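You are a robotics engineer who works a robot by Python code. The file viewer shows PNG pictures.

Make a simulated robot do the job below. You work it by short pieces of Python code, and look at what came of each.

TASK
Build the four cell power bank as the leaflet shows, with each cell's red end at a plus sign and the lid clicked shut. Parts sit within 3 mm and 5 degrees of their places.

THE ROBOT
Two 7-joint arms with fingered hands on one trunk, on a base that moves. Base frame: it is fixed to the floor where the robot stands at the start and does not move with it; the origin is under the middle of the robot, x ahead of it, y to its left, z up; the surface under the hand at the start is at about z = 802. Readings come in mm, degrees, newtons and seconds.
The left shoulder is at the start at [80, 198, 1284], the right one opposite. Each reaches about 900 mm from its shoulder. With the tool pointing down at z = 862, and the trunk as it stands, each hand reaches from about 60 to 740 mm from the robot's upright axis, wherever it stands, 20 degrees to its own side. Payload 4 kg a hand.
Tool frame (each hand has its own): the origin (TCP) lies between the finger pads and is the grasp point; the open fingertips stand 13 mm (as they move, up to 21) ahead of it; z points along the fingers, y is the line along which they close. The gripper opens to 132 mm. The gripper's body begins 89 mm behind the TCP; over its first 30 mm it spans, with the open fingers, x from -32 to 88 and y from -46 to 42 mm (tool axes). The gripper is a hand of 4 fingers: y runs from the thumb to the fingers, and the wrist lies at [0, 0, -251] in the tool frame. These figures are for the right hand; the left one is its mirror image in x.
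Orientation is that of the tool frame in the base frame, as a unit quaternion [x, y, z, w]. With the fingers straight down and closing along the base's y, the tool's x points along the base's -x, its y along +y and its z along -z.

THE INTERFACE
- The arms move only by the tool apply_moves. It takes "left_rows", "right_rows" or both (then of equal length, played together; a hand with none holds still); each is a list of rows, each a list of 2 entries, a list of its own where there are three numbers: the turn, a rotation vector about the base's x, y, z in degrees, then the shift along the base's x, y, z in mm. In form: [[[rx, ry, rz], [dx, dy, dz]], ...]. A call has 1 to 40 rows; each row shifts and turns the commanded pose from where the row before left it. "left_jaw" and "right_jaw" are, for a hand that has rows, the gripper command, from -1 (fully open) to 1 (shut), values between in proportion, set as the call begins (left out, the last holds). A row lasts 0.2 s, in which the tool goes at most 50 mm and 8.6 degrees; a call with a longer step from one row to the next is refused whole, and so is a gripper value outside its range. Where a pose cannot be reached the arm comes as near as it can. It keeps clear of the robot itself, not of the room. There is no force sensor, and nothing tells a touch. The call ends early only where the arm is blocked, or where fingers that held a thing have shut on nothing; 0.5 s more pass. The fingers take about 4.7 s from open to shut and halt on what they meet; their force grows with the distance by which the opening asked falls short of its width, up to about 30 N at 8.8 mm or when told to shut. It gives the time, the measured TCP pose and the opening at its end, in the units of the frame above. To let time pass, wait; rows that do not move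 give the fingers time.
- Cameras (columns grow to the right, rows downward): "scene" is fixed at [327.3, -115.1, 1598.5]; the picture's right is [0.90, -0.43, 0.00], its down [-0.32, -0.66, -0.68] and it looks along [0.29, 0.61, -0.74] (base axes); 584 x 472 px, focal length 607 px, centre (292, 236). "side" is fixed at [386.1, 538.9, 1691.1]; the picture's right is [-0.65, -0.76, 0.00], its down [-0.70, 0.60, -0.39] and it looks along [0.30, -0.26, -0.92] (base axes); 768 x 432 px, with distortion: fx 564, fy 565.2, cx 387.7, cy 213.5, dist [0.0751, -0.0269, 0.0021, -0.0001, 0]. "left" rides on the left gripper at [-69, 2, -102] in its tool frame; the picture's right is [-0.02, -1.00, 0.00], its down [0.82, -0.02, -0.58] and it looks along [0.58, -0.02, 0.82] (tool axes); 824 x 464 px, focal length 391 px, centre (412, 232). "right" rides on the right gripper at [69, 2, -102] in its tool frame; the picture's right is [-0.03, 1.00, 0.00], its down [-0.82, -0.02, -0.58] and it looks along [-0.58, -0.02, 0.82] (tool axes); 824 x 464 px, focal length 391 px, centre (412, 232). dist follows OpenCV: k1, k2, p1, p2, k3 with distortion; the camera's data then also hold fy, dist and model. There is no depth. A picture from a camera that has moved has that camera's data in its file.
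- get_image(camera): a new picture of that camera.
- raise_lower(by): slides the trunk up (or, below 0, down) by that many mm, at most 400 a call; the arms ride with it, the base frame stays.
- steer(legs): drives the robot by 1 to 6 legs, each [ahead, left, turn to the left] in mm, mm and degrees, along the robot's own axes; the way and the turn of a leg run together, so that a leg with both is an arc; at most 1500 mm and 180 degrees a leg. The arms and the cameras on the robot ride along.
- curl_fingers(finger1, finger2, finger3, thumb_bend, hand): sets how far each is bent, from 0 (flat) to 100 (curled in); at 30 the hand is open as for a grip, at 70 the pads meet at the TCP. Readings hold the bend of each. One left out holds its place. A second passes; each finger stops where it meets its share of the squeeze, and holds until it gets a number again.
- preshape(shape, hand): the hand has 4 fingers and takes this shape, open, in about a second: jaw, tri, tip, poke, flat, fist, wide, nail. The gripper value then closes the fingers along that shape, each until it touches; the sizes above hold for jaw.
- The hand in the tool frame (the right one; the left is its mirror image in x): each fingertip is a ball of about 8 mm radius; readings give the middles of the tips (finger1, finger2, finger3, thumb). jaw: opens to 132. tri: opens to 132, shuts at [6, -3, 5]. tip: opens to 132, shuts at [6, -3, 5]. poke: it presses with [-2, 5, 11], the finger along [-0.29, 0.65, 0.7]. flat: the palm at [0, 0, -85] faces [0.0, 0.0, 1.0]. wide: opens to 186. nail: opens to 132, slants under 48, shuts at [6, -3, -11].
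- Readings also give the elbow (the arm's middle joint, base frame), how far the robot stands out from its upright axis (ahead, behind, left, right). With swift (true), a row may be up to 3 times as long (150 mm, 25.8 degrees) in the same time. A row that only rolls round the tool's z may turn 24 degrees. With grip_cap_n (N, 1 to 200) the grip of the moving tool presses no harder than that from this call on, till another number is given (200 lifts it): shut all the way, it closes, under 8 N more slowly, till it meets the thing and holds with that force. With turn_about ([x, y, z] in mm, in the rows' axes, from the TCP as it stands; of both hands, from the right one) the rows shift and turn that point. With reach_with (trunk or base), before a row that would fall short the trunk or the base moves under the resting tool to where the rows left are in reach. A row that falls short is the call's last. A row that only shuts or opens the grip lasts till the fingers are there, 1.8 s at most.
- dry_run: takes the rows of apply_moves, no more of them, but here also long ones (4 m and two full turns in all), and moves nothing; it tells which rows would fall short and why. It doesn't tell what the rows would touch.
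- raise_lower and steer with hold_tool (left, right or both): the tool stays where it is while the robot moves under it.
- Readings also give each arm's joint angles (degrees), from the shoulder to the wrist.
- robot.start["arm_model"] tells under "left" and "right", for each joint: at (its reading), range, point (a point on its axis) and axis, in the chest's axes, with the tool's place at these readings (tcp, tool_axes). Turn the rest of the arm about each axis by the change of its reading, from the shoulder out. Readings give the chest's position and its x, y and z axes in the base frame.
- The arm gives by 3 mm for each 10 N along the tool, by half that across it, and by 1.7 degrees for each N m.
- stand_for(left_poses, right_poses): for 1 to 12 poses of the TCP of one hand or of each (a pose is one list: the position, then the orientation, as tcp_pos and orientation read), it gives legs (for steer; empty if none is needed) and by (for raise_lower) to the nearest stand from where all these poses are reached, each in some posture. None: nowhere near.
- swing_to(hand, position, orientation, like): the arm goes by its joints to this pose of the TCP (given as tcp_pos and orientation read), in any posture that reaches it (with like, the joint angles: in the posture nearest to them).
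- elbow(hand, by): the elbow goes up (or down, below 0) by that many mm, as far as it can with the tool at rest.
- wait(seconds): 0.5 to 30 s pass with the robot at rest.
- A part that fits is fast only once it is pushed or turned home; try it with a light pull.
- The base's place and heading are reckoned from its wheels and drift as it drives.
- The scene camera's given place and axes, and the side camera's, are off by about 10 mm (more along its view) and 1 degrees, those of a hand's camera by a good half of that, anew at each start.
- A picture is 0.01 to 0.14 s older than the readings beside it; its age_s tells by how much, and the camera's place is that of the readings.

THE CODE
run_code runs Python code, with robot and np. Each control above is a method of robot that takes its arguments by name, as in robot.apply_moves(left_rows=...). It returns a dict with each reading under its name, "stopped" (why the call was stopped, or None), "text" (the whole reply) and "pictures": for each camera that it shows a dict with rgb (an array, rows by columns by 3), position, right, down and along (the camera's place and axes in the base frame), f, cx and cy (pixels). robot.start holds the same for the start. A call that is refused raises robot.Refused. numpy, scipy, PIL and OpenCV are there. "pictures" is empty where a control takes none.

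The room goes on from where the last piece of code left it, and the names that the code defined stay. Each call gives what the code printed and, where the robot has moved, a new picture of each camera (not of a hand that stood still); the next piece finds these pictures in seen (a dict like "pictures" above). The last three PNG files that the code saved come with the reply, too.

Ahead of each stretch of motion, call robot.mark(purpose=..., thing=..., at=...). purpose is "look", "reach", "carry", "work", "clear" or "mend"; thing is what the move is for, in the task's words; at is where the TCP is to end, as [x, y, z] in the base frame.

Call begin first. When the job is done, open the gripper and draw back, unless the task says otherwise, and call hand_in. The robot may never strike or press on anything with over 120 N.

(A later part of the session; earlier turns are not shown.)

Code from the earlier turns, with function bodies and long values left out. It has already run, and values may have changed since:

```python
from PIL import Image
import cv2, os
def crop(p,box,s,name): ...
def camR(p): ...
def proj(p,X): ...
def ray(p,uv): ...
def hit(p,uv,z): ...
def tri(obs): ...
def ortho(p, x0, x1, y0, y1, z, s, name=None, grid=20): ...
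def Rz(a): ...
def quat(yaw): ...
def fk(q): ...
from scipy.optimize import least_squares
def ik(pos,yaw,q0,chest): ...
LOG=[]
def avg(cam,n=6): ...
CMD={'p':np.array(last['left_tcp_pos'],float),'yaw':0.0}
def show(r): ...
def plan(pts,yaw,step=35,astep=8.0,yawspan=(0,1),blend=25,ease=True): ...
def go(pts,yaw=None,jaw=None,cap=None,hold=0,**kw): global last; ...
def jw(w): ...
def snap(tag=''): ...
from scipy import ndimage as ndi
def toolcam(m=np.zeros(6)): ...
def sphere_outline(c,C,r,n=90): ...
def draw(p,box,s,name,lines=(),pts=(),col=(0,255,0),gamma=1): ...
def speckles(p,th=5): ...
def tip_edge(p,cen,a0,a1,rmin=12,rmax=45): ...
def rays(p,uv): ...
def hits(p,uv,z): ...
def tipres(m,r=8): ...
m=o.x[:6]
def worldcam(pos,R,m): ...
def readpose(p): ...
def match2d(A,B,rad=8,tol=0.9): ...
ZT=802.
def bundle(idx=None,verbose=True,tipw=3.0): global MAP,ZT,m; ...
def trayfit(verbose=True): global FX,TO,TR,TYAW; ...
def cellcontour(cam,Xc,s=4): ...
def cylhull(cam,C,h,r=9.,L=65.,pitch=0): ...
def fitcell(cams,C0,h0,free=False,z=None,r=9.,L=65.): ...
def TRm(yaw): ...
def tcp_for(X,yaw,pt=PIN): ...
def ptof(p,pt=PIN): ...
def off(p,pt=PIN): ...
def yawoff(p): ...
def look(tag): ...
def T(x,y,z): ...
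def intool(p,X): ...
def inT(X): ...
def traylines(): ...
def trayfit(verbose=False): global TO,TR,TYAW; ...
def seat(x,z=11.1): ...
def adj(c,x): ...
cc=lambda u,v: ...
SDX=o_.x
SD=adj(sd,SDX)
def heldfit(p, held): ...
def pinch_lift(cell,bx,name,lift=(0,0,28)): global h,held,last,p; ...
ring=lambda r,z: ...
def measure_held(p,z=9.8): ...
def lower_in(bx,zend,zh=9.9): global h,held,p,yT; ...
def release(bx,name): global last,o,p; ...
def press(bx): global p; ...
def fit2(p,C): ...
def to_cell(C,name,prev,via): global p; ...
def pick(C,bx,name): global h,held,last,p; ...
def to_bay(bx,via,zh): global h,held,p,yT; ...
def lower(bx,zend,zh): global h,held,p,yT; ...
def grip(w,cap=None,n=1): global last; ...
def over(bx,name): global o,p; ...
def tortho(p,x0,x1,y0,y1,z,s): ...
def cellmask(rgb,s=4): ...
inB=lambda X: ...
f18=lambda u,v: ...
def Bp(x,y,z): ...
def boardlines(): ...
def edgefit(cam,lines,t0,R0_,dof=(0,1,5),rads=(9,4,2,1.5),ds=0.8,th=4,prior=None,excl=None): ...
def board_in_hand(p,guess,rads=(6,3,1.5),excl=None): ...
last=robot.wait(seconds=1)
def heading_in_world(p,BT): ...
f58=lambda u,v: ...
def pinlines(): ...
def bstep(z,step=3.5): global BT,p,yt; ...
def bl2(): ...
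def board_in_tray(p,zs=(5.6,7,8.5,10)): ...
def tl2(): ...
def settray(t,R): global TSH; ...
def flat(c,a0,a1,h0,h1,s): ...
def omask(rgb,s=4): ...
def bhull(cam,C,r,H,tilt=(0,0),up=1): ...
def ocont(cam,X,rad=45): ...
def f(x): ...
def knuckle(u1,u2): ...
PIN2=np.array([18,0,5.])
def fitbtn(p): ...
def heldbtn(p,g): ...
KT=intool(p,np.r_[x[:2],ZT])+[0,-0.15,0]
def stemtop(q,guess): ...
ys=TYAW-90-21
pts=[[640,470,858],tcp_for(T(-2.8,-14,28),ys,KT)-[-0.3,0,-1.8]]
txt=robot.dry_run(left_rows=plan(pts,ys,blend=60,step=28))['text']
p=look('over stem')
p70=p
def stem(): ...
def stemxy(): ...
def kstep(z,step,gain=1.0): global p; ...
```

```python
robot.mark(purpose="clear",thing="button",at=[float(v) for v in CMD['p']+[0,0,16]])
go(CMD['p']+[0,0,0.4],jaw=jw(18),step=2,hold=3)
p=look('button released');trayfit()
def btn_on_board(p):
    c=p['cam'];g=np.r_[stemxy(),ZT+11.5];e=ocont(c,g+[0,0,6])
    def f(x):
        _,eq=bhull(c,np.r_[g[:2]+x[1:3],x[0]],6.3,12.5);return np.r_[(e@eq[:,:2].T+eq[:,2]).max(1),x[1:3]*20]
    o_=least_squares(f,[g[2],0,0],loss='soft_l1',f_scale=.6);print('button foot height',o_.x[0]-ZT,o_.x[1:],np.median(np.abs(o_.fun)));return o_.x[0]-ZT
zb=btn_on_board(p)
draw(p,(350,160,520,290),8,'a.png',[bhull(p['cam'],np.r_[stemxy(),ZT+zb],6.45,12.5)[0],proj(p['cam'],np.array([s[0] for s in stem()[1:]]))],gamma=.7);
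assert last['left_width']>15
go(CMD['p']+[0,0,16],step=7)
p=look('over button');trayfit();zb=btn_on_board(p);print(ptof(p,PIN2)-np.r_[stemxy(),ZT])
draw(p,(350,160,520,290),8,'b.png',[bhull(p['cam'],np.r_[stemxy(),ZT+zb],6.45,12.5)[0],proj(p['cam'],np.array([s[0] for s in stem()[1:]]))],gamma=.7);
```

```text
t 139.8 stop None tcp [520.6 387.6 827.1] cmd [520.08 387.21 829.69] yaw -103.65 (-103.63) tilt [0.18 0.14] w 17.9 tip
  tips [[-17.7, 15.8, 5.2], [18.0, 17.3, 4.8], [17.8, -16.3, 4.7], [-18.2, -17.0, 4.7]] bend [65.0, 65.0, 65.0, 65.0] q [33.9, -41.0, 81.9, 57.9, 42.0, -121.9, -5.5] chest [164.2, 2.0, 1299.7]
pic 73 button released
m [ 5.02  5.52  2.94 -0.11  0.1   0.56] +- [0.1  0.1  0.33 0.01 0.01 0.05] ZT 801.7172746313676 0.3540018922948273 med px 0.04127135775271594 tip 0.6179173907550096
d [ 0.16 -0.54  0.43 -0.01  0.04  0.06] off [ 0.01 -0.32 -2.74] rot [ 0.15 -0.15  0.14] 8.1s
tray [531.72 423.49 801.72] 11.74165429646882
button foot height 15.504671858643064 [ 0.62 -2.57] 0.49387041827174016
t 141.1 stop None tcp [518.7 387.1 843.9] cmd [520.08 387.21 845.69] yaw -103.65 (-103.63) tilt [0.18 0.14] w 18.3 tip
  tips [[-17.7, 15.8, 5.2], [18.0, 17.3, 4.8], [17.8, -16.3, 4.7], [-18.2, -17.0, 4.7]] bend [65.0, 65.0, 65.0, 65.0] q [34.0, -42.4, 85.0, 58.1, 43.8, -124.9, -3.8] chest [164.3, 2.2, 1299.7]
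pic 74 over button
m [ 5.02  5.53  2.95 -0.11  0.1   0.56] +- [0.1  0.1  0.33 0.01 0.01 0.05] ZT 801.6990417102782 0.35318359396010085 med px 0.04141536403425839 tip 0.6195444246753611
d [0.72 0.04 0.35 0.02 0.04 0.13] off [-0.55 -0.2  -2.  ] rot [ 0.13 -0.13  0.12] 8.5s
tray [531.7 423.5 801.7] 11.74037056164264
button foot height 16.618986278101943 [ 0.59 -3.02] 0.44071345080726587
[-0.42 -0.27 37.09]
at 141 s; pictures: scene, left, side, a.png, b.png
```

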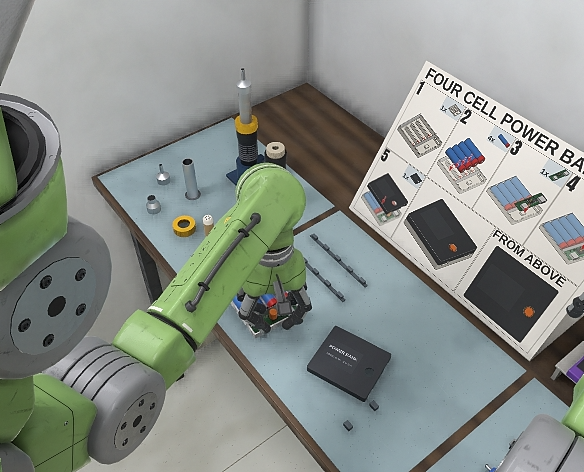

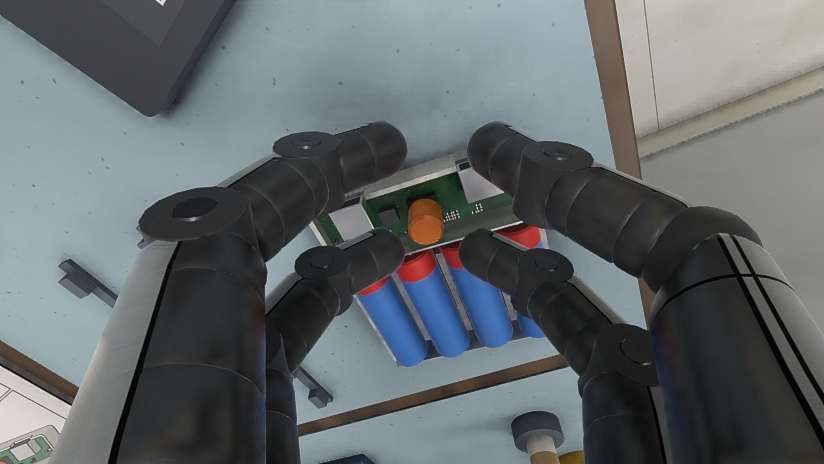

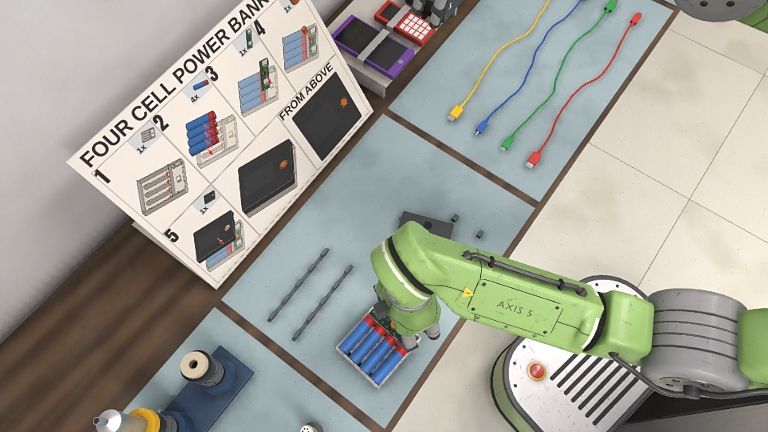

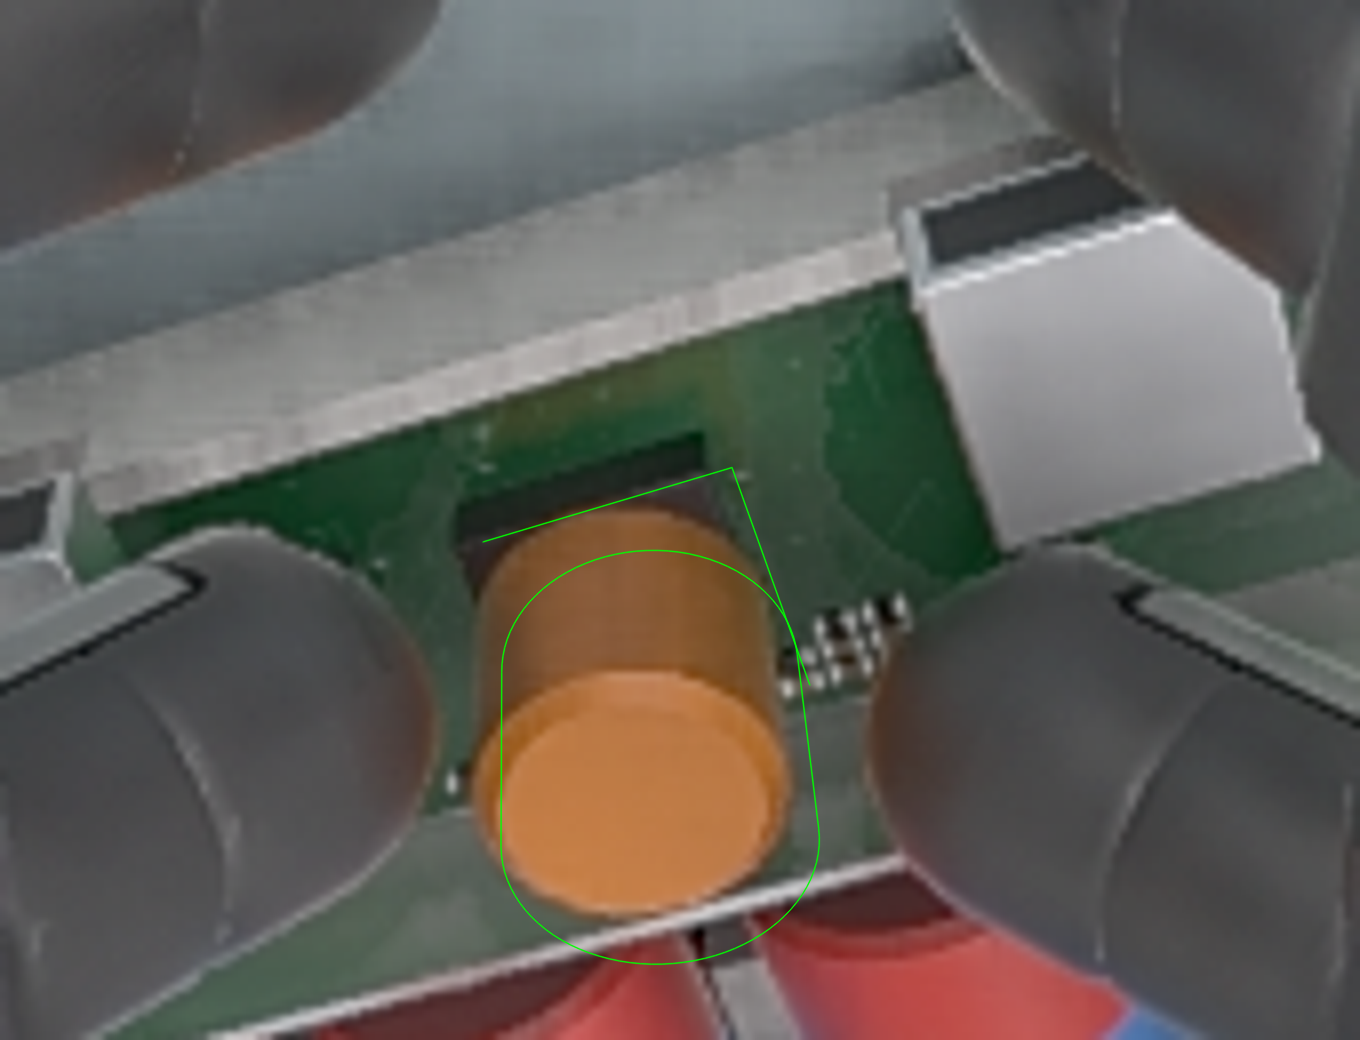

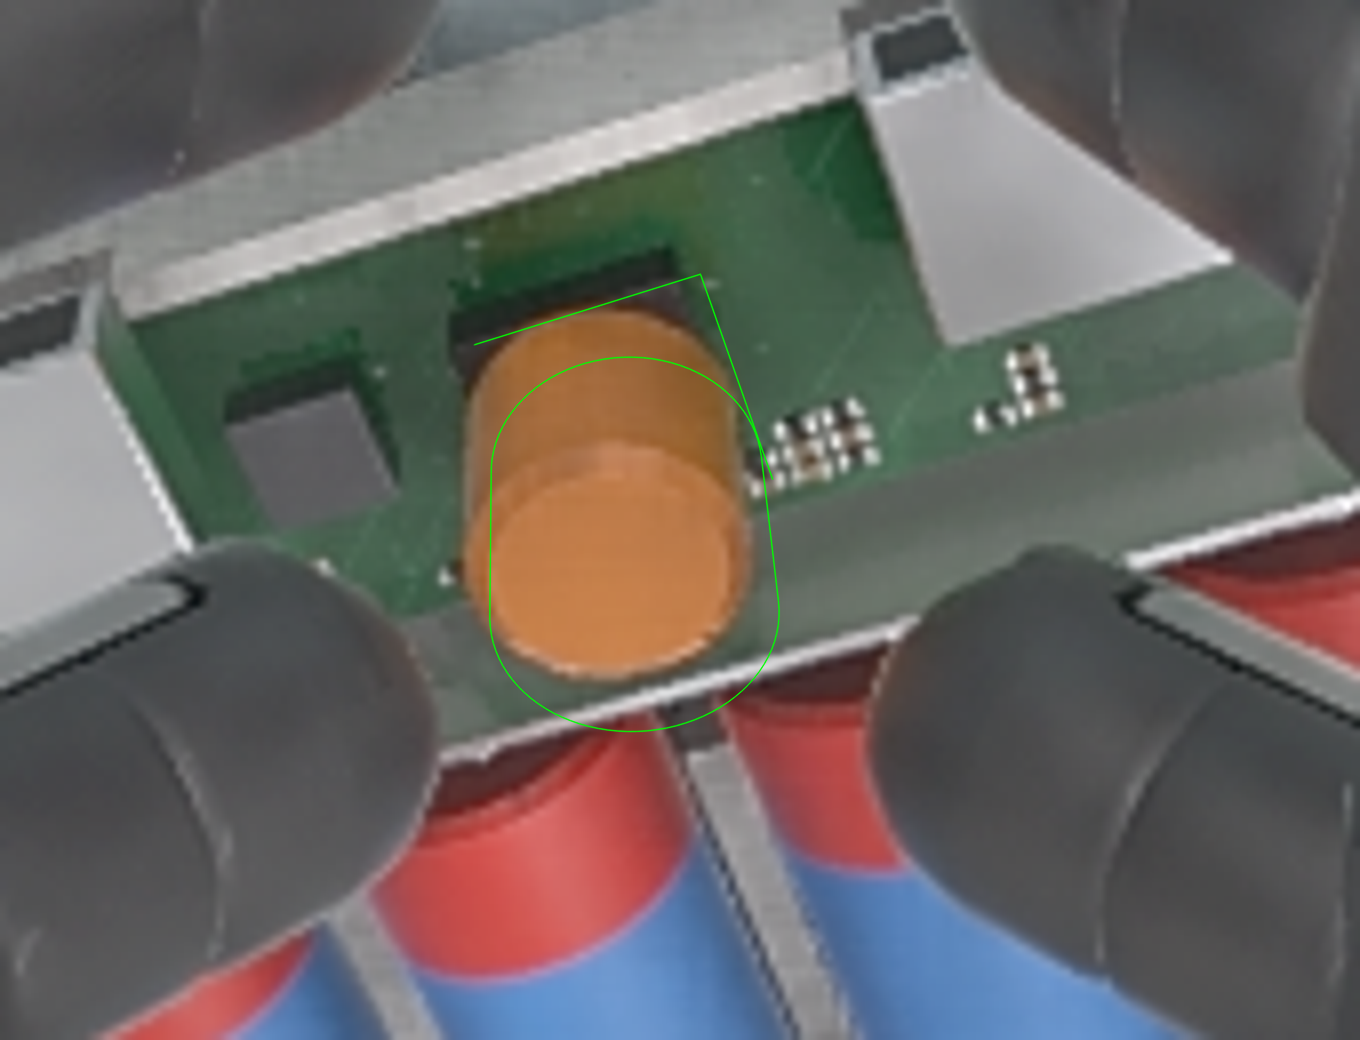

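```python
s=stem();sh=np.mean([hit(p['cam'],(350+uv[0]/8,160+uv[1]/8),s[k][0][2])-s[k][0] for k,uv in((1,(454,347)),(2,(680,279)))],0);print('shift',sh)
_stemxy=stemxy
def stemxy(): return _stemxy()+sh[:2]
def btn_on_board(p):
    c=p['cam'];g=np.r_[stemxy(),ZT+11.5];e=ocont(c,g+[0,0,6])
    def f(x):
        _,eq=bhull(c,np.r_[g[:2],x[0]],6.3,12.5);return (e@eq[:,:2].T+eq[:,2]).max(1)
    o_=least_squares(f,[g[2]],loss='soft_l1',f_scale=.6);print('button foot height',o_.x[0]-ZT,np.median(np.abs(o_.fun)));return o_.x[0]-ZT
zb=btn_on_board(p);assert zb<13.5
robot.mark(purpose="work",thing="button",at=[float(v) for v in tcp_for(np.r_[stemxy(),ZT+31],ys,PIN2)])
go(tcp_for(np.r_[stemxy(),ZT+36],ys,PIN2)-off(p,PIN2),jaw=1,cap=12,step=1,hold=4)
p=look('shut over button');print(ptof(p,PIN2)-np.r_[stemxy(),ZT]);o=off(p,PIN2)
assert last['left_width']<3
go(tcp_for(np.r_[stemxy(),ZT+27],ys,PIN2)-o,step=2.5)
p=look('press button');print(ptof(p,PIN2)-np.r_[stemxy(),ZT])
draw(p,(350,160,520,290),8,'a.png',[bhull(p['cam'],np.r_[stemxy(),ZT+zb],6.45,12.5)[0],proj(p['cam'],np.array([s[0]+sh for s in stem()[1:]]))],gamma=.7);
```

```text
shift [ 1.   -0.02  0.  ]
button foot height 12.515240530037431 0.7049933399253234
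t 143.3 stop None tcp [522.  389.3 841.7] cmd [521.5  387.45 844.59] yaw -103.65 (-103.63) tilt [0.18 0.14] w 0.0 tip
  tips [[-18.0, 7.6, 5.0], [17.8, 6.6, 5.5], [18.8, -5.8, 5.9], [-19.0, -5.2, 4.7]] bend [70.0, 70.0, 71.0, 70.0] q [33.9, -41.7, 84.6, 57.6, 43.6, -124.7, -3.9] chest [164.3, 2.1, 1299.7]
pic 75 shut over button
m [ 5.01  5.53  2.94 -0.11  0.1   0.56] +- [0.1  0.1  0.33 0.01 0.01 0.05] ZT 801.7118233285221 0.3524597371101577 med px 0.04149565614137629 tip 0.6197865802136886
d [-0.36 -0.55  0.31  0.01  0.02  0.04] off [-0.18  0.44 -2.49] rot [ 0.14 -0.12  0.13] 7.5s
[ 0.35  0.63 35.5 ]
t 144.8 stop None tcp [520.7 388.2 839.9] cmd [521.14 386.83 836.1 ] yaw -103.39 (-103.63) tilt [0.4  0.61] w 0.0 tip
  tips [[-18.0, 7.6, 5.0], [18.0, 6.3, 4.7], [18.0, -5.7, 3.9], [-19.4, -5.9, 4.5]] bend [70.0, 71.0, 71.0, 70.0] q [33.7, -41.6, 83.7, 57.9, 42.7, -123.4, -4.4] chest [164.3, 0.5, 1298.6]
pic 76 press button
m [ 5.01  5.53  2.93 -0.11  0.1   0.57] +- [0.1  0.1  0.33 0.01 0.01 0.05] ZT 801.7205480200978 0.3516921144493568 med px 0.041520448184310214 tip 0.6216352175462585
d [ 0.37 -0.5  -0.38 -0.06  0.02 -0.01] off [0.27 0.7  2.27] rot [ 0.51 -0.36  0.22] 9.4s
[ 0.41  0.26 32.01]
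at 145 s; pictures: scene, left, side, a.png
```

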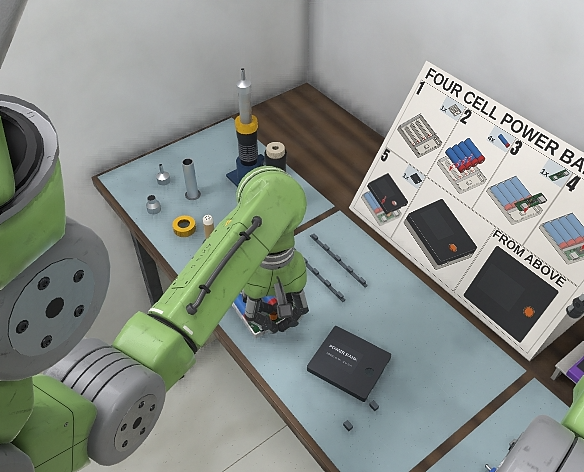

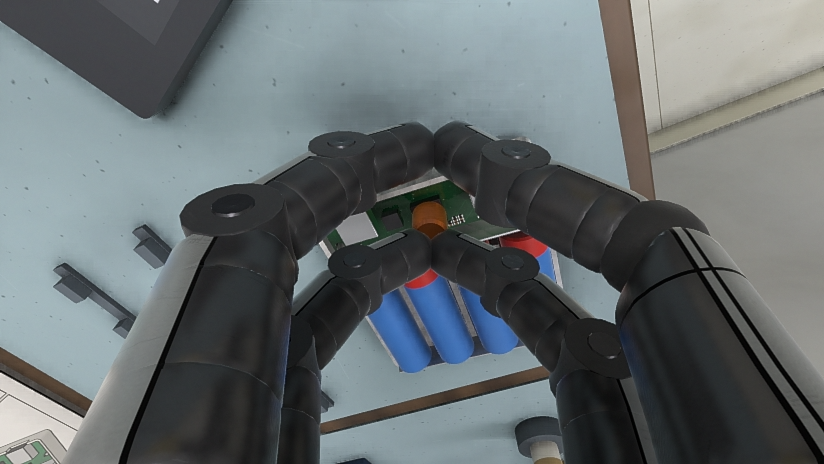

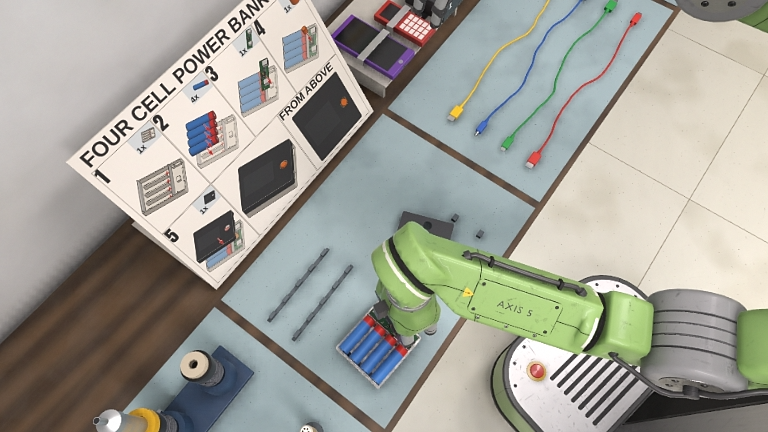

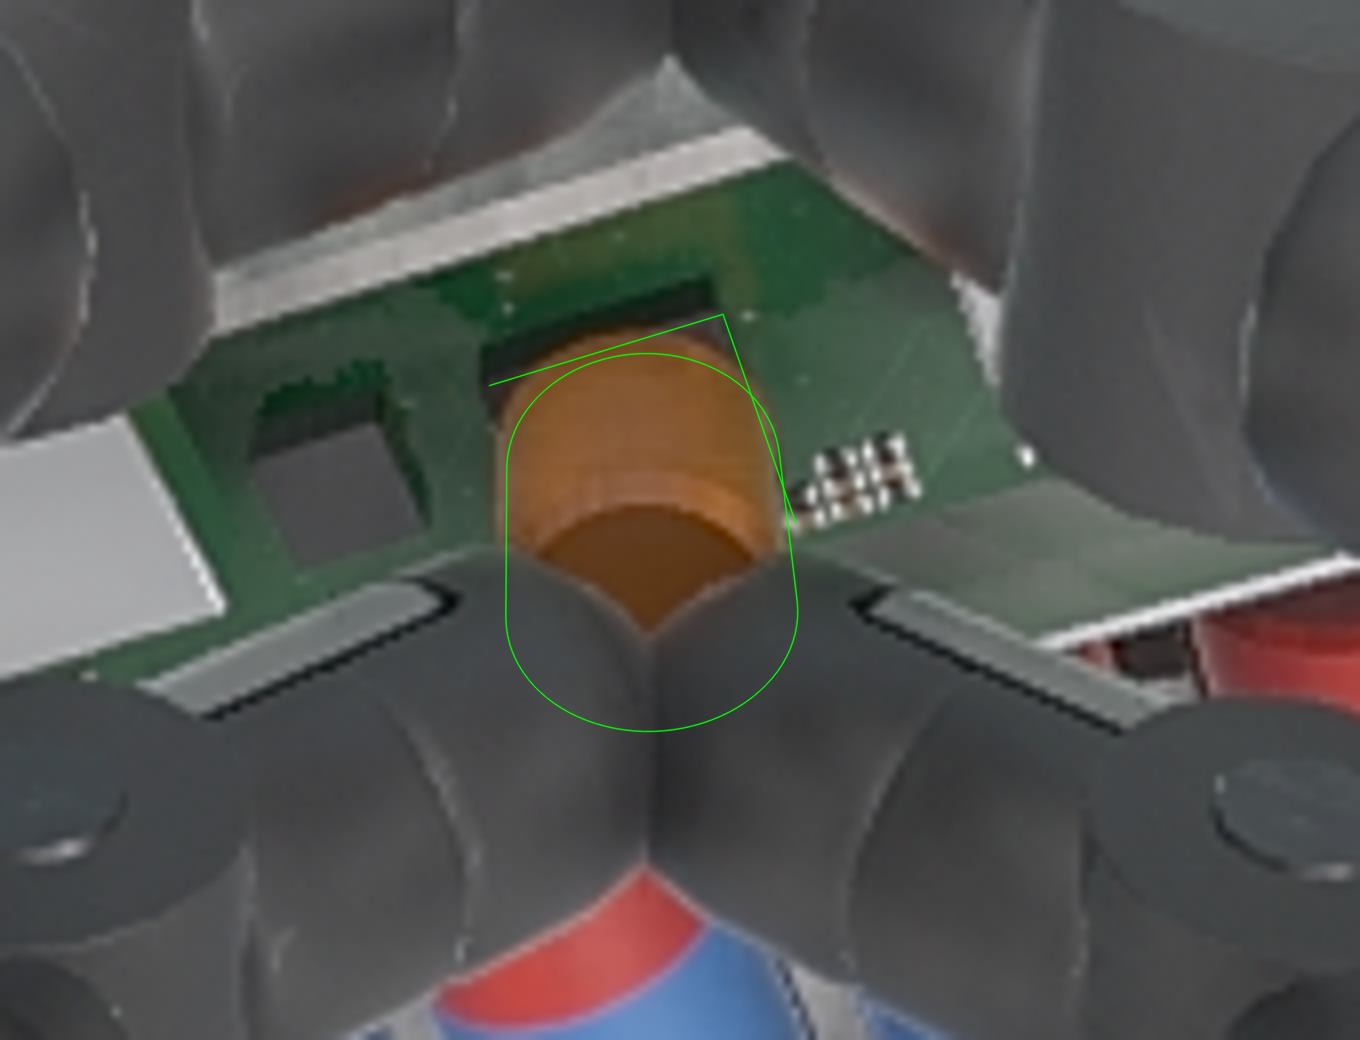

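```python
c=LOG[59]['cam'];f59=lambda u,v:(360+u/5,280+v/5)
HL=12.0
A_,B_,C_=[hit(c,f59(*uv),ZT+HL) for uv in [(70,373),(402,868),(1162,728)]]
print(A_,B_,C_,np.linalg.norm(A_-B_),np.linalg.norm(C_-B_))
LYAW=np.degrees(np.arctan2(*(C_-B_)[1::-1]));LO=(A_+C_)/2;LO[2]=ZT;print(LO,LYAW)
def edgepts(cam,a,b,rad=5,th=12):
    n=int(np.linalg.norm(b-a)/1.5);P=a+np.linspace(.07,.93,n)[:,None]*(b-a);uv=proj(cam,P);d=uv[-1]-uv[0];d/=np.linalg.norm(d);nr=np.array([-d[1],d[0]])
    s=np.arange(-rad-.5,rad+.51,.1);Q=uv[:,None]+s[None,:,None]*nr;img=np.asarray(cam['rgb'],float).mean(2)
    V=ndi.map_coordinates(ndi.gaussian_filter(img,.6),[Q[...,1]-.5,Q[...,0]-.5],order=3,mode='nearest');g=np.abs(V[:,10:]-V[:,:-10]);j=g.argmax(1)
    ok=(g.max(1)>th)&(j>0)&(j<g.shape[1]-1)&(uv[:,1]>4)&(uv[:,1]<460)&(uv[:,0]>4)&(uv[:,0]<820)
    return (uv+s[5:-5][j][:,None]*nr)[ok]
def lidcorners(x):
    R=Rz(x[2]).as_matrix();return [np.r_[x[:2],ZT]+R@[sx*x[3]/2,sy*x[4]/2,x[5]] for sx,sy in((-1,1),(-1,-1),(1,-1),(1,1))]
x=np.r_[LO[:2],LYAW,89.7,99.5,12.]
for rad in (5,2.5,1.5):
    obs=[]
    for i in (41,44,51,54,58,59,61,70,74):
        Cn=lidcorners(x)
        for k in range(4):
            e=edgepts(LOG[i]['cam'],Cn[k],Cn[(k+1)%4],rad)
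            if len(e)>4:obs.append((LOG[i]['cam'],k,e))
    def f(x):
        Cn=lidcorners(x);out=[]
        for c,k,e in obs:
            n=np.cross(Cn[k]-c['position'],Cn[(k+1)%4]-c['position']);out.append(391*rays(c,e)@n/np.linalg.norm(n))
        return np.concatenate(out)
    o_=least_squares(f,x,loss='cauchy',f_scale=rad/4);x=o_.x;print(x,len(o_.fun),np.median(np.abs(o_.fun)))
LX=x;LO=np.r_[x[:2],ZT];LYAW=x[2];LR=Rz(LYAW).as_matrix();LW,LL,HL=x[3:]
inL=lambda X:LR.T@(np.array(X)-LO)
def lortho(c,z,s=7,mg=58):
    g=mg-(np.arange(2*mg*s)+.5)/s;X=np.stack(list(np.meshgrid(g,g,indexing='ij'))+[np.full((len(g),len(g)),z)],-1)@LR.T+LO
    uv=proj(c,X).astype(np.float32)-.5;return (255*(cv2.remap(c['rgb'],uv[...,0],uv[...,1],cv2.INTER_CUBIC)/255.)**.7).astype(np.uint8)
Image.fromarray(np.hstack([lortho(LOG[i]['cam'],HL) for i in (44,61)])).save('a.png')
draw(LOG[44],(285,295,525,455),6,'b.png',gamma=.55);
```

```text
[534.46 300.83 813.72] [588.48 217.89 813.72] [661.45 267.03 813.72] 98.97879062980542 87.97677554980864
[597.96 283.93 801.72] 33.95792336957117
[598.48 282.55  33.06  89.14 100.07  11.17] 1363 0.07166261627726907
[598.44 282.51  33.06  89.07 100.06  11.14] 1259 0.05800491926904206
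[598.44 282.51  33.06  89.06 100.06  11.14] 1258 0.07242020313631375
at 145 s; pictures: a.png, b.png
```

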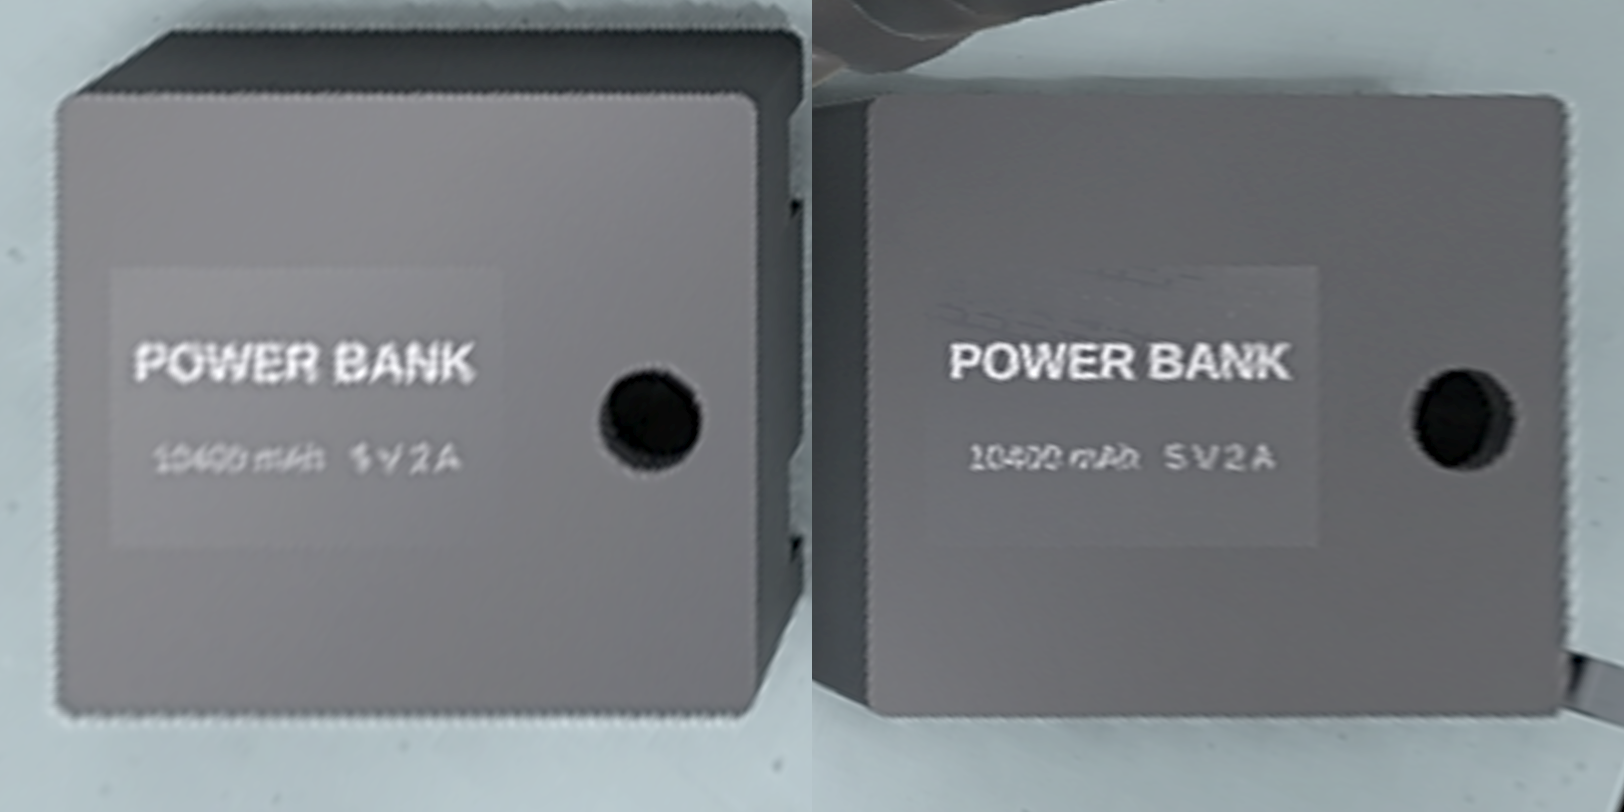

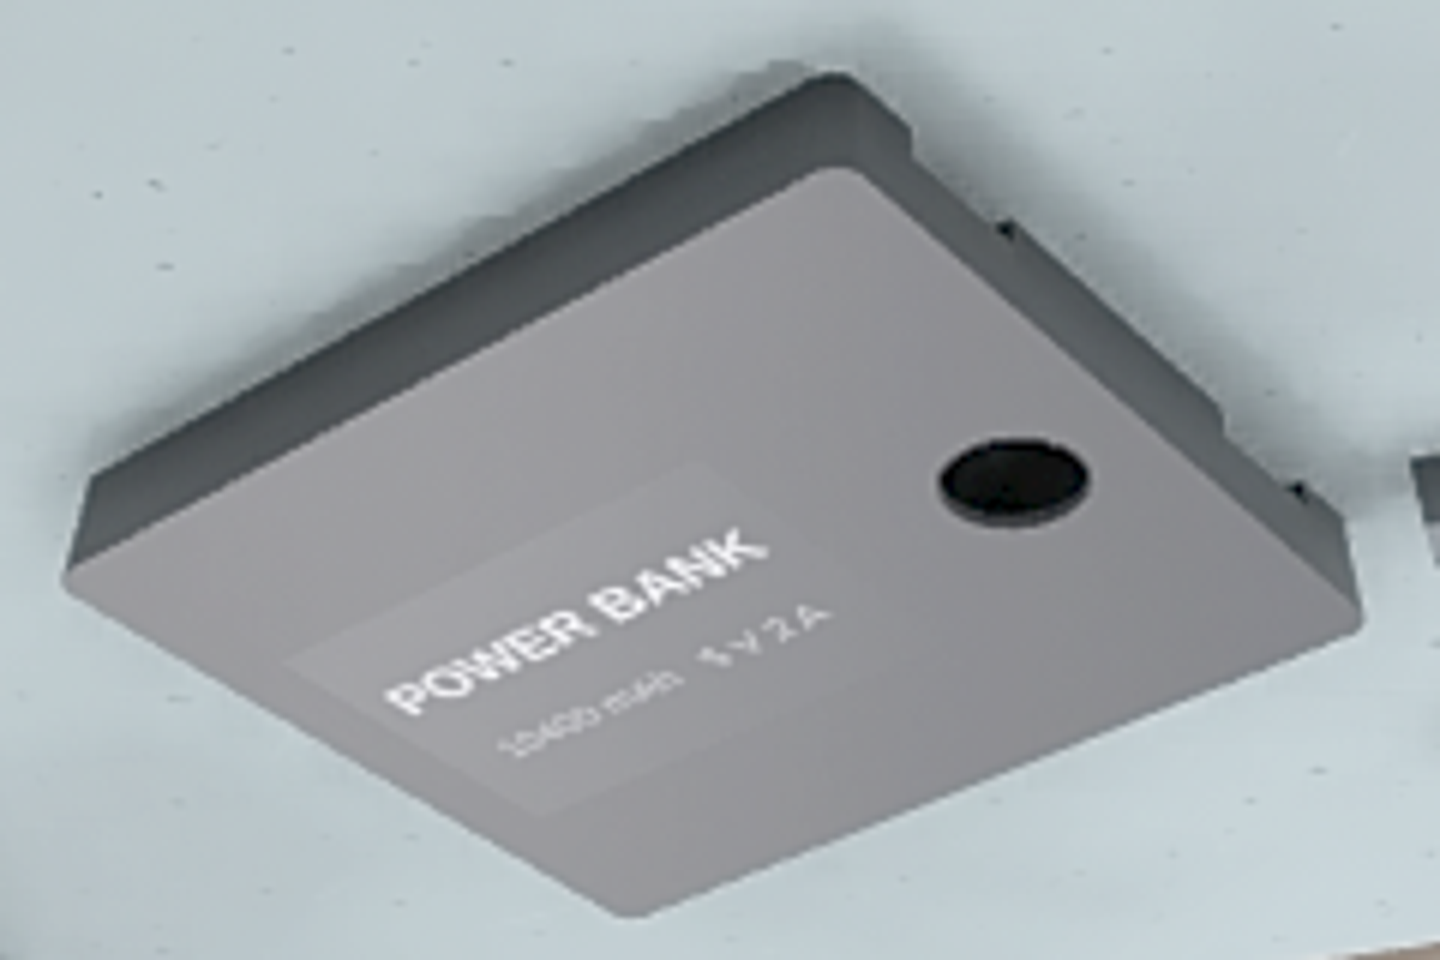

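```python
robot.mark(purpose="clear",thing="button",at=[float(v) for v in CMD['p']+[0,0,20]])
go(CMD['p']+[0,0,20],step=10)
p=look('button done');trayfit()
draw(p,(350,150,520,280),8,'a.png',[bhull(p['cam'],np.r_[stemxy(),ZT+10.8],6.45,12.5)[0],proj(p['cam'],np.array([s[0]+sh for s in stem()[1:]]))],gamma=.7);
MID=np.array([0,0,5.]);yl=LYAW-90;gl=LO+[0,0,8.4]
robot.mark(purpose="reach",thing="lid",at=[float(v) for v in tcp_for(gl,yl,MID)])
last=robot.preshape(shape='jaw',hand='left');show(last)
pts=[[575,315,858],tcp_for(gl+[0,0,19],yl,MID)-[0,0,-2]]
txt=robot.dry_run(left_rows=plan(pts,yl,blend=40,step=22))['text'];print(txt);assert 'every row' in txt
go(pts,yaw=yl,jaw=jw(100),blend=40,step=22)
p=look('pre lid');print(inL(ptof(p,MID)))
def lidlines():
    t=np.linspace(0,2*np.pi,40);w,l=LW/2,LL/2
    return [np.array([(-w,l,HL),(-w,-l,HL),(w,-l,HL),(w,l,HL),(-w,l,HL)]),np.c_[-2+7.4*np.cos(t),-35.1+7.4*np.sin(t),np.full(40,HL)]]
draw(p,(200,0,660,320),3,'b.png',[proj(p['cam'],l@LR.T+LO) for l in lidlines()],gamma=.7);
```

```text
t 145.6 stop None tcp [520.3 387.7 854.4] cmd [521.14 386.83 856.1 ] yaw -103.49 (-103.63) tilt [0.11 0.23] w 0.0 tip
  tips [[-17.7, 8.9, 5.9], [17.7, 6.6, 5.0], [17.7, -5.8, 5.2], [-19.4, -5.9, 4.5]] bend [70.0, 71.0, 71.0, 70.0] q [33.9, -42.9, 86.8, 57.8, 44.8, -126.6, -2.7] chest [162.9, 1.9, 1298.6]
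pic 77 button done
m [ 5.01  5.54  2.93 -0.11  0.1   0.57] +- [0.1  0.1  0.33 0.01 0.01 0.05] ZT 801.7172085602064 0.3510523148795133 med px 0.041468196752537906 tip 0.6226119282308676
d [ 0.34 -0.07 -0.1  -0.02 -0.03 -0.01] off [-0.89  0.38 -2.23] rot [ 0.19 -0.19  0.14] 6.4s
tray [531.7  423.52 801.72] 11.732372171309535
t 146.5 stop None tcp [520.5 388.  854.1] cmd [521.14 386.83 856.1 ] yaw -103.49 (-103.63) tilt [0.11 0.23] w 124.7 jaw
  tips [[-18.6, 72.4, 6.7], [17.6, 71.4, 5.6], [18.3, -72.2, 5.9], [-19.2, -73.1, 5.4]] bend [31.0, 31.0, 31.0, 32.0] q [33.9, -42.8, 86.8, 57.6, 44.8, -126.6, -2.7] chest [163.3, 2.2, 1298.6]
every row is in reach
left fingertips at the last pose, as now bent (base frame): [[669.0, 308.0, 828.0], [650.0, 338.0, 829.0], [528.0, 258.0, 829.0], [547.0, 226.0, 829.0]]
t 148.9 stop None tcp [597.9 282.3 833.9] cmd [598.44 282.51 836.12] yaw -56.97 (-56.94) tilt [-0.11 -0.2 ] w 99.0 jaw
  tips [[-18.1, 58.0, 4.9], [17.5, 57.9, 4.6], [18.6, -58.7, 4.9], [-18.7, -57.5, 5.1]] bend [40.0, 40.0, 40.0, 40.0] q [13.0, -36.3, 90.8, 40.6, 39.3, -116.9, 59.2] chest [164.2, 0.8, 1298.1]
pic 78 pre lid
m [ 5.    5.54  2.93 -0.11  0.1   0.57] +- [0.1  0.1  0.33 0.01 0.01 0.04] ZT 801.7160581527571 0.3503248096304674 med px 0.04170522404580159 tip 0.6245591400613841
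d [ 0.71 -0.03  0.53  0.    0.05  0.05] off [-0.32 -1.09 -2.31] rot [-0.15  0.17  0.12] 7.5s
[-0.9  -0.74 27.08]
at 149 s; pictures: scene, left, side, a.png, b.png
```

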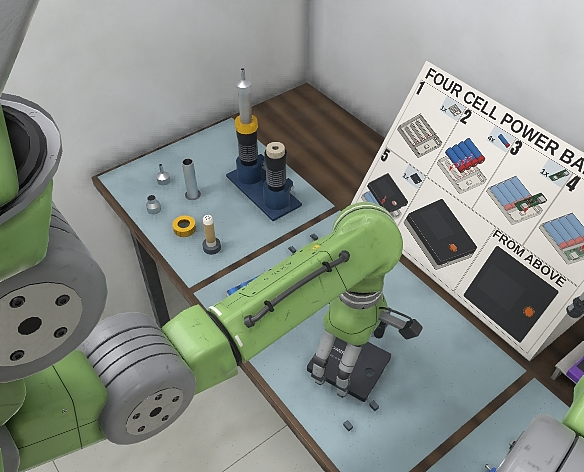

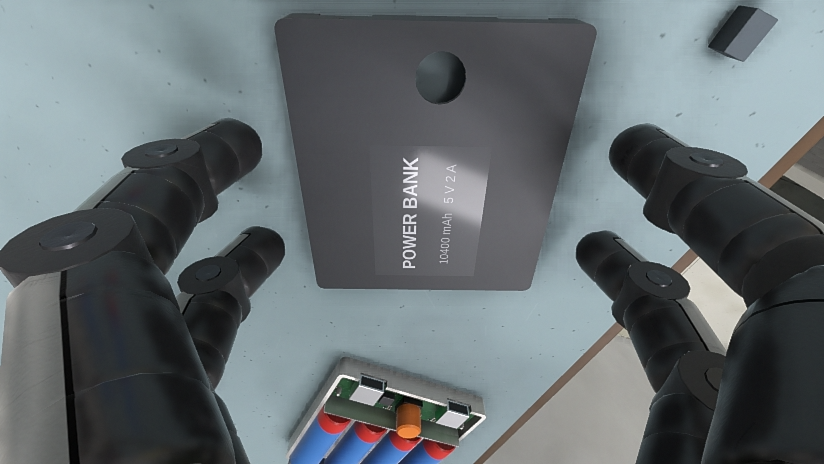

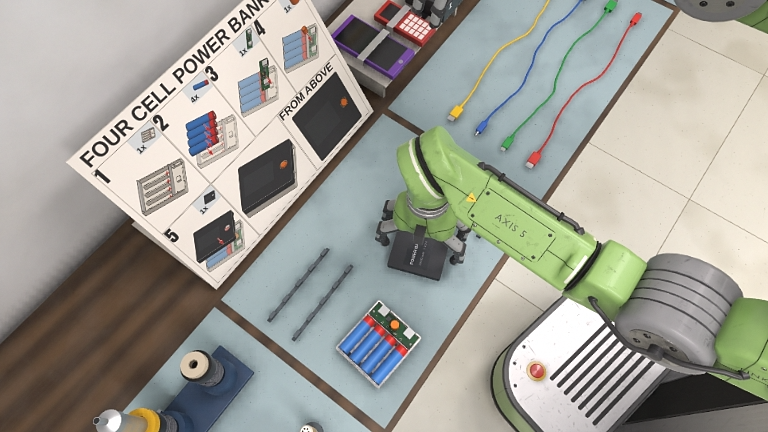

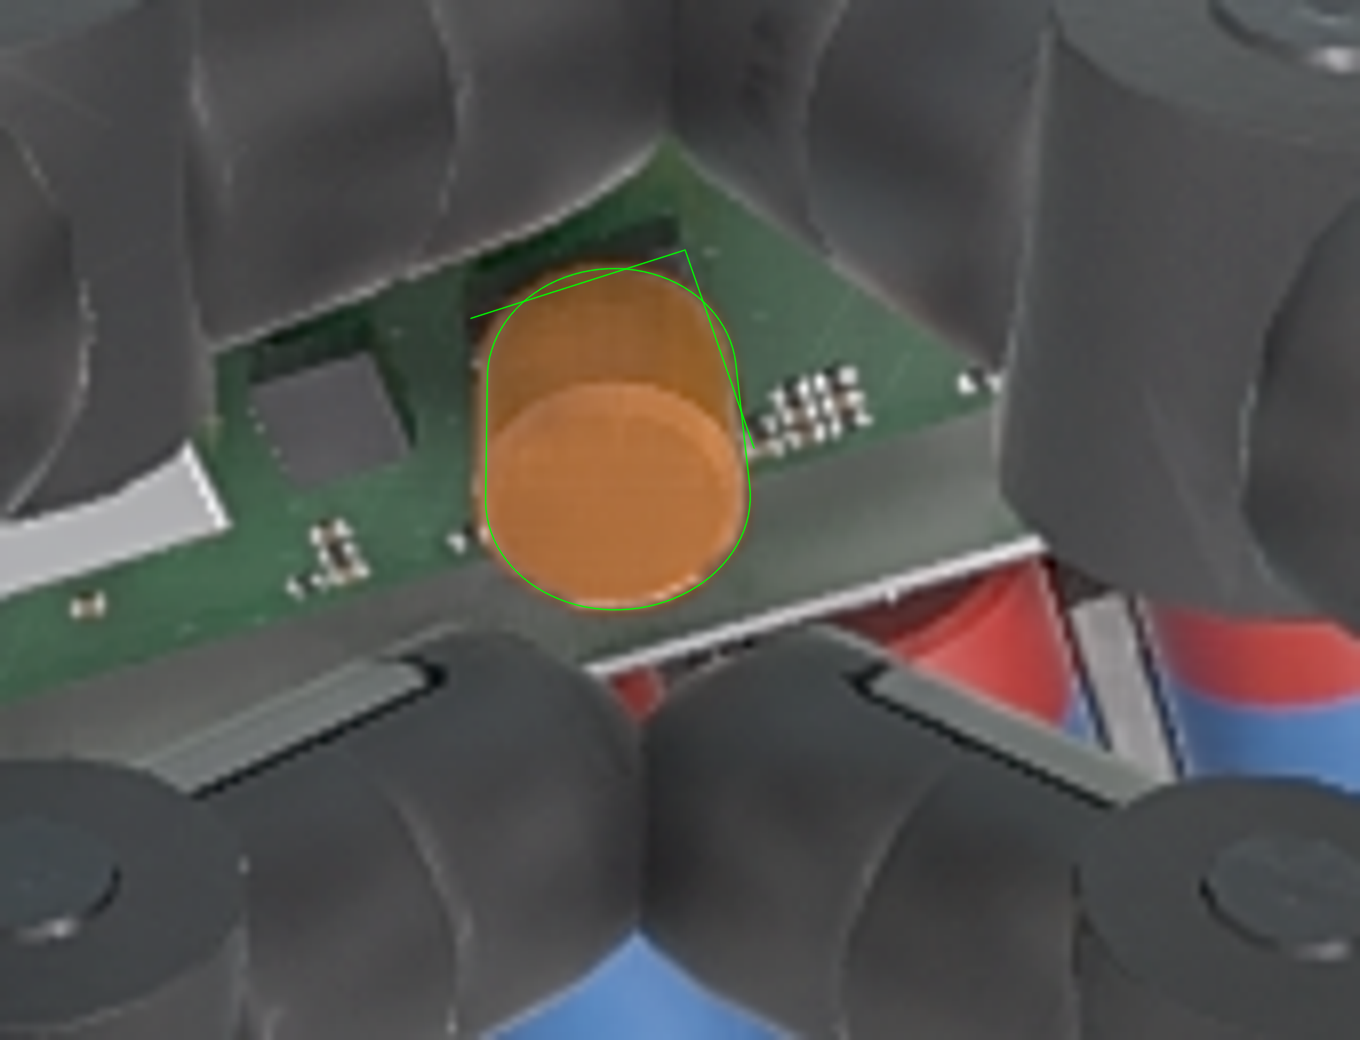

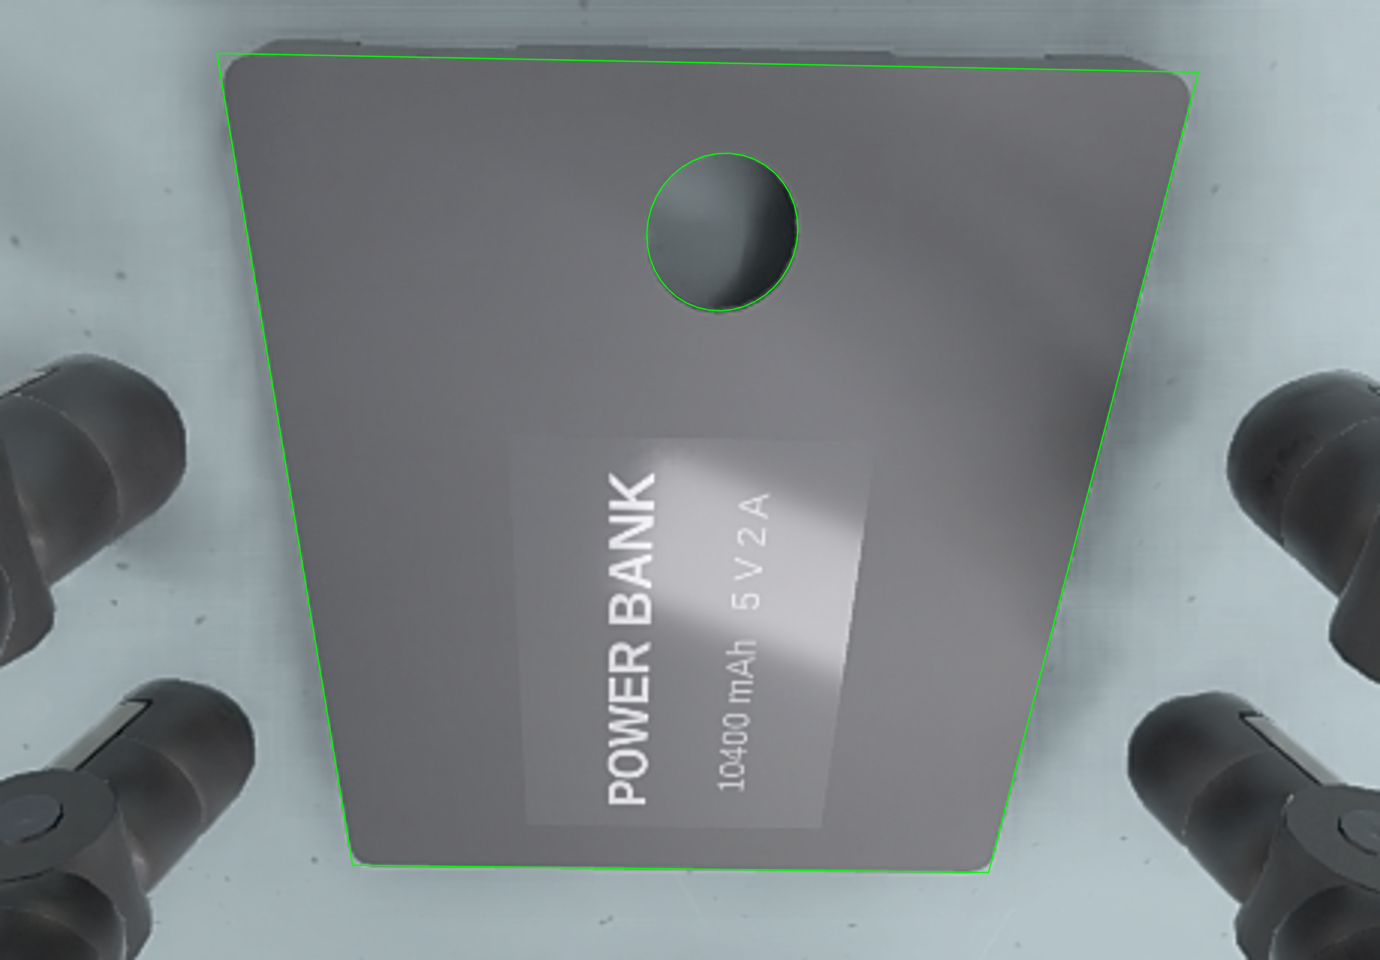

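```python
def fitrect(idx,x,free,rads=(3,2,1.2),which=None):
    # outer rim of the tray: far-side top edges and near-side bottom edges, each a clean silhouette or rim line
    x=np.array(x,float)
    def cor(x,z):
        R=Rz(x[2]).as_matrix();return [np.r_[x[:2],ZT]+R@[sx*x[3]/2,sy*x[4]/2,z] for sx,sy in((-1,1),(-1,-1),(1,-1),(1,1))]
    for rad in rads:
        obs=[]
        for i in idx:
            Cn=cor(x,x[5]);c=LOG[i]['cam'];dark=ndi.binary_dilation((c['rgb'].max(2)<75)|cellmask(c['rgb'],1),iterations=3)
            for k in range(4):
                e=edgepts(c,Cn[k],Cn[(k+1)%4],rad,th=10)
                if len(e):e=e[~dark[e[:,1].astype(int),e[:,0].astype(int)]]
                if len(e)>3:obs.append((c,k,e,i))
        def f(v):
            y=x.copy();y[free]=v;Cn=cor(y,y[5]);out=[]
            for c,k,e,i in obs:
                n=np.cross(Cn[k]-c['position'],Cn[(k+1)%4]-c['position']);out.append(391*rays(c,e)@n/np.linalg.norm(n))
            return np.concatenate(out)
        o_=least_squares(f,x[free],loss='cauchy',f_scale=rad/4);x[free]=o_.x
    print(x,np.median(np.abs(o_.fun)),[(i,k,len(e)) for c,k,e,i in obs]);return x,cor
x0,cor=fitrect((0,1,2,8,9),[527.3,444.3,11.75,89,100,11],[0,1,2,3,4,5])
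R_=Rz(x0[2]).as_matrix();print('plate in box frame',[R_.T@(FX[k][0]-np.r_[x0[:2],ZT]) for k in('xfar','xnear','efar','enear')])
g=T(0,21.3,0)+[0.5,-0.3,0]
x1,_=fitrect((77,78),np.r_[g[:2],TYAW,x0[3:]],[0,1,2],rads=(4,2,1.2))
def boxlines(x): return [np.array(cor(x,z)+cor(x,z)[:1]) for z in (0,x[5])]
draw(LOG[77],(295,110,595,360),4.5,'a.png',[proj(LOG[77]['cam'],l) for l in boxlines(x1)[1:]],gamma=.8)
draw(LOG[78],(275,345,505,464),6,'b.png',[proj(LOG[78]['cam'],l) for l in boxlines(x1)],gamma=.8)
print('button in box',Rz(x1[2]).as_matrix().T@np.r_[stemxy()+[0.35,-0.1]-x1[:2],0])
# the side camera: change since the start
s3=adj(avg('side'),SDX)
def bortho(c,x,z,s=7,mg=58):
    g=mg-(np.arange(2*mg*s)+.5)/s;X=np.stack(list(np.meshgrid(g,g,indexing='ij'))+[np.full((len(g),len(g)),z)],-1)@Rz(x[2]).as_matrix().T+np.r_[x[:2],ZT]
    uv=proj(c,X).astype(np.float32)-.5;im=cv2.remap(np.asarray(c['rgb']),uv[...,0],uv[...,1],cv2.INTER_CUBIC)
    cv2.rectangle(im,(int((mg-x[4]/2)*s),int((mg-x[3]/2)*s)),(int((mg+x[4]/2)*s),int((mg+x[3]/2)*s)),(0,255,0),1);return im
Image.fromarray(np.hstack([bortho(SD,x0,11),bortho(s3,x1,11)])).save('c.png')
```

```text
[528.11 444.42  11.69  87.   100.18  10.93] 0.10261174032473058 [(0, 0, 46), (0, 1, 35), (0, 2, 38), (0, 3, 58), (1, 0, 40), (1, 1, 28), (1, 2, 64), (1, 3, 58), (2, 0, 28), (2, 1, 42), (2, 2, 66), (2, 3, 34), (8, 0, 48), (8, 1, 8), (8, 2, 65), (8, 3, 31), (9, 0, 40), (9, 1, 7), (9, 2, 22), (9, 3, 10)]
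plate in box frame [array([ 41.14, -21.15,  15.92]), array([-42.58, -21.25,  16.43]), array([41.07, 47.13, 16.01]), array([-43.38,  47.49,  15.09])]
[507.2  554.34   6.73  87.   100.18  10.93] 0.045850757658278445 [(78, 2, 5)]
button in box [   0.6  -150.75    0.  ]
at 149 s; pictures: a.png, b.png, c.png
```

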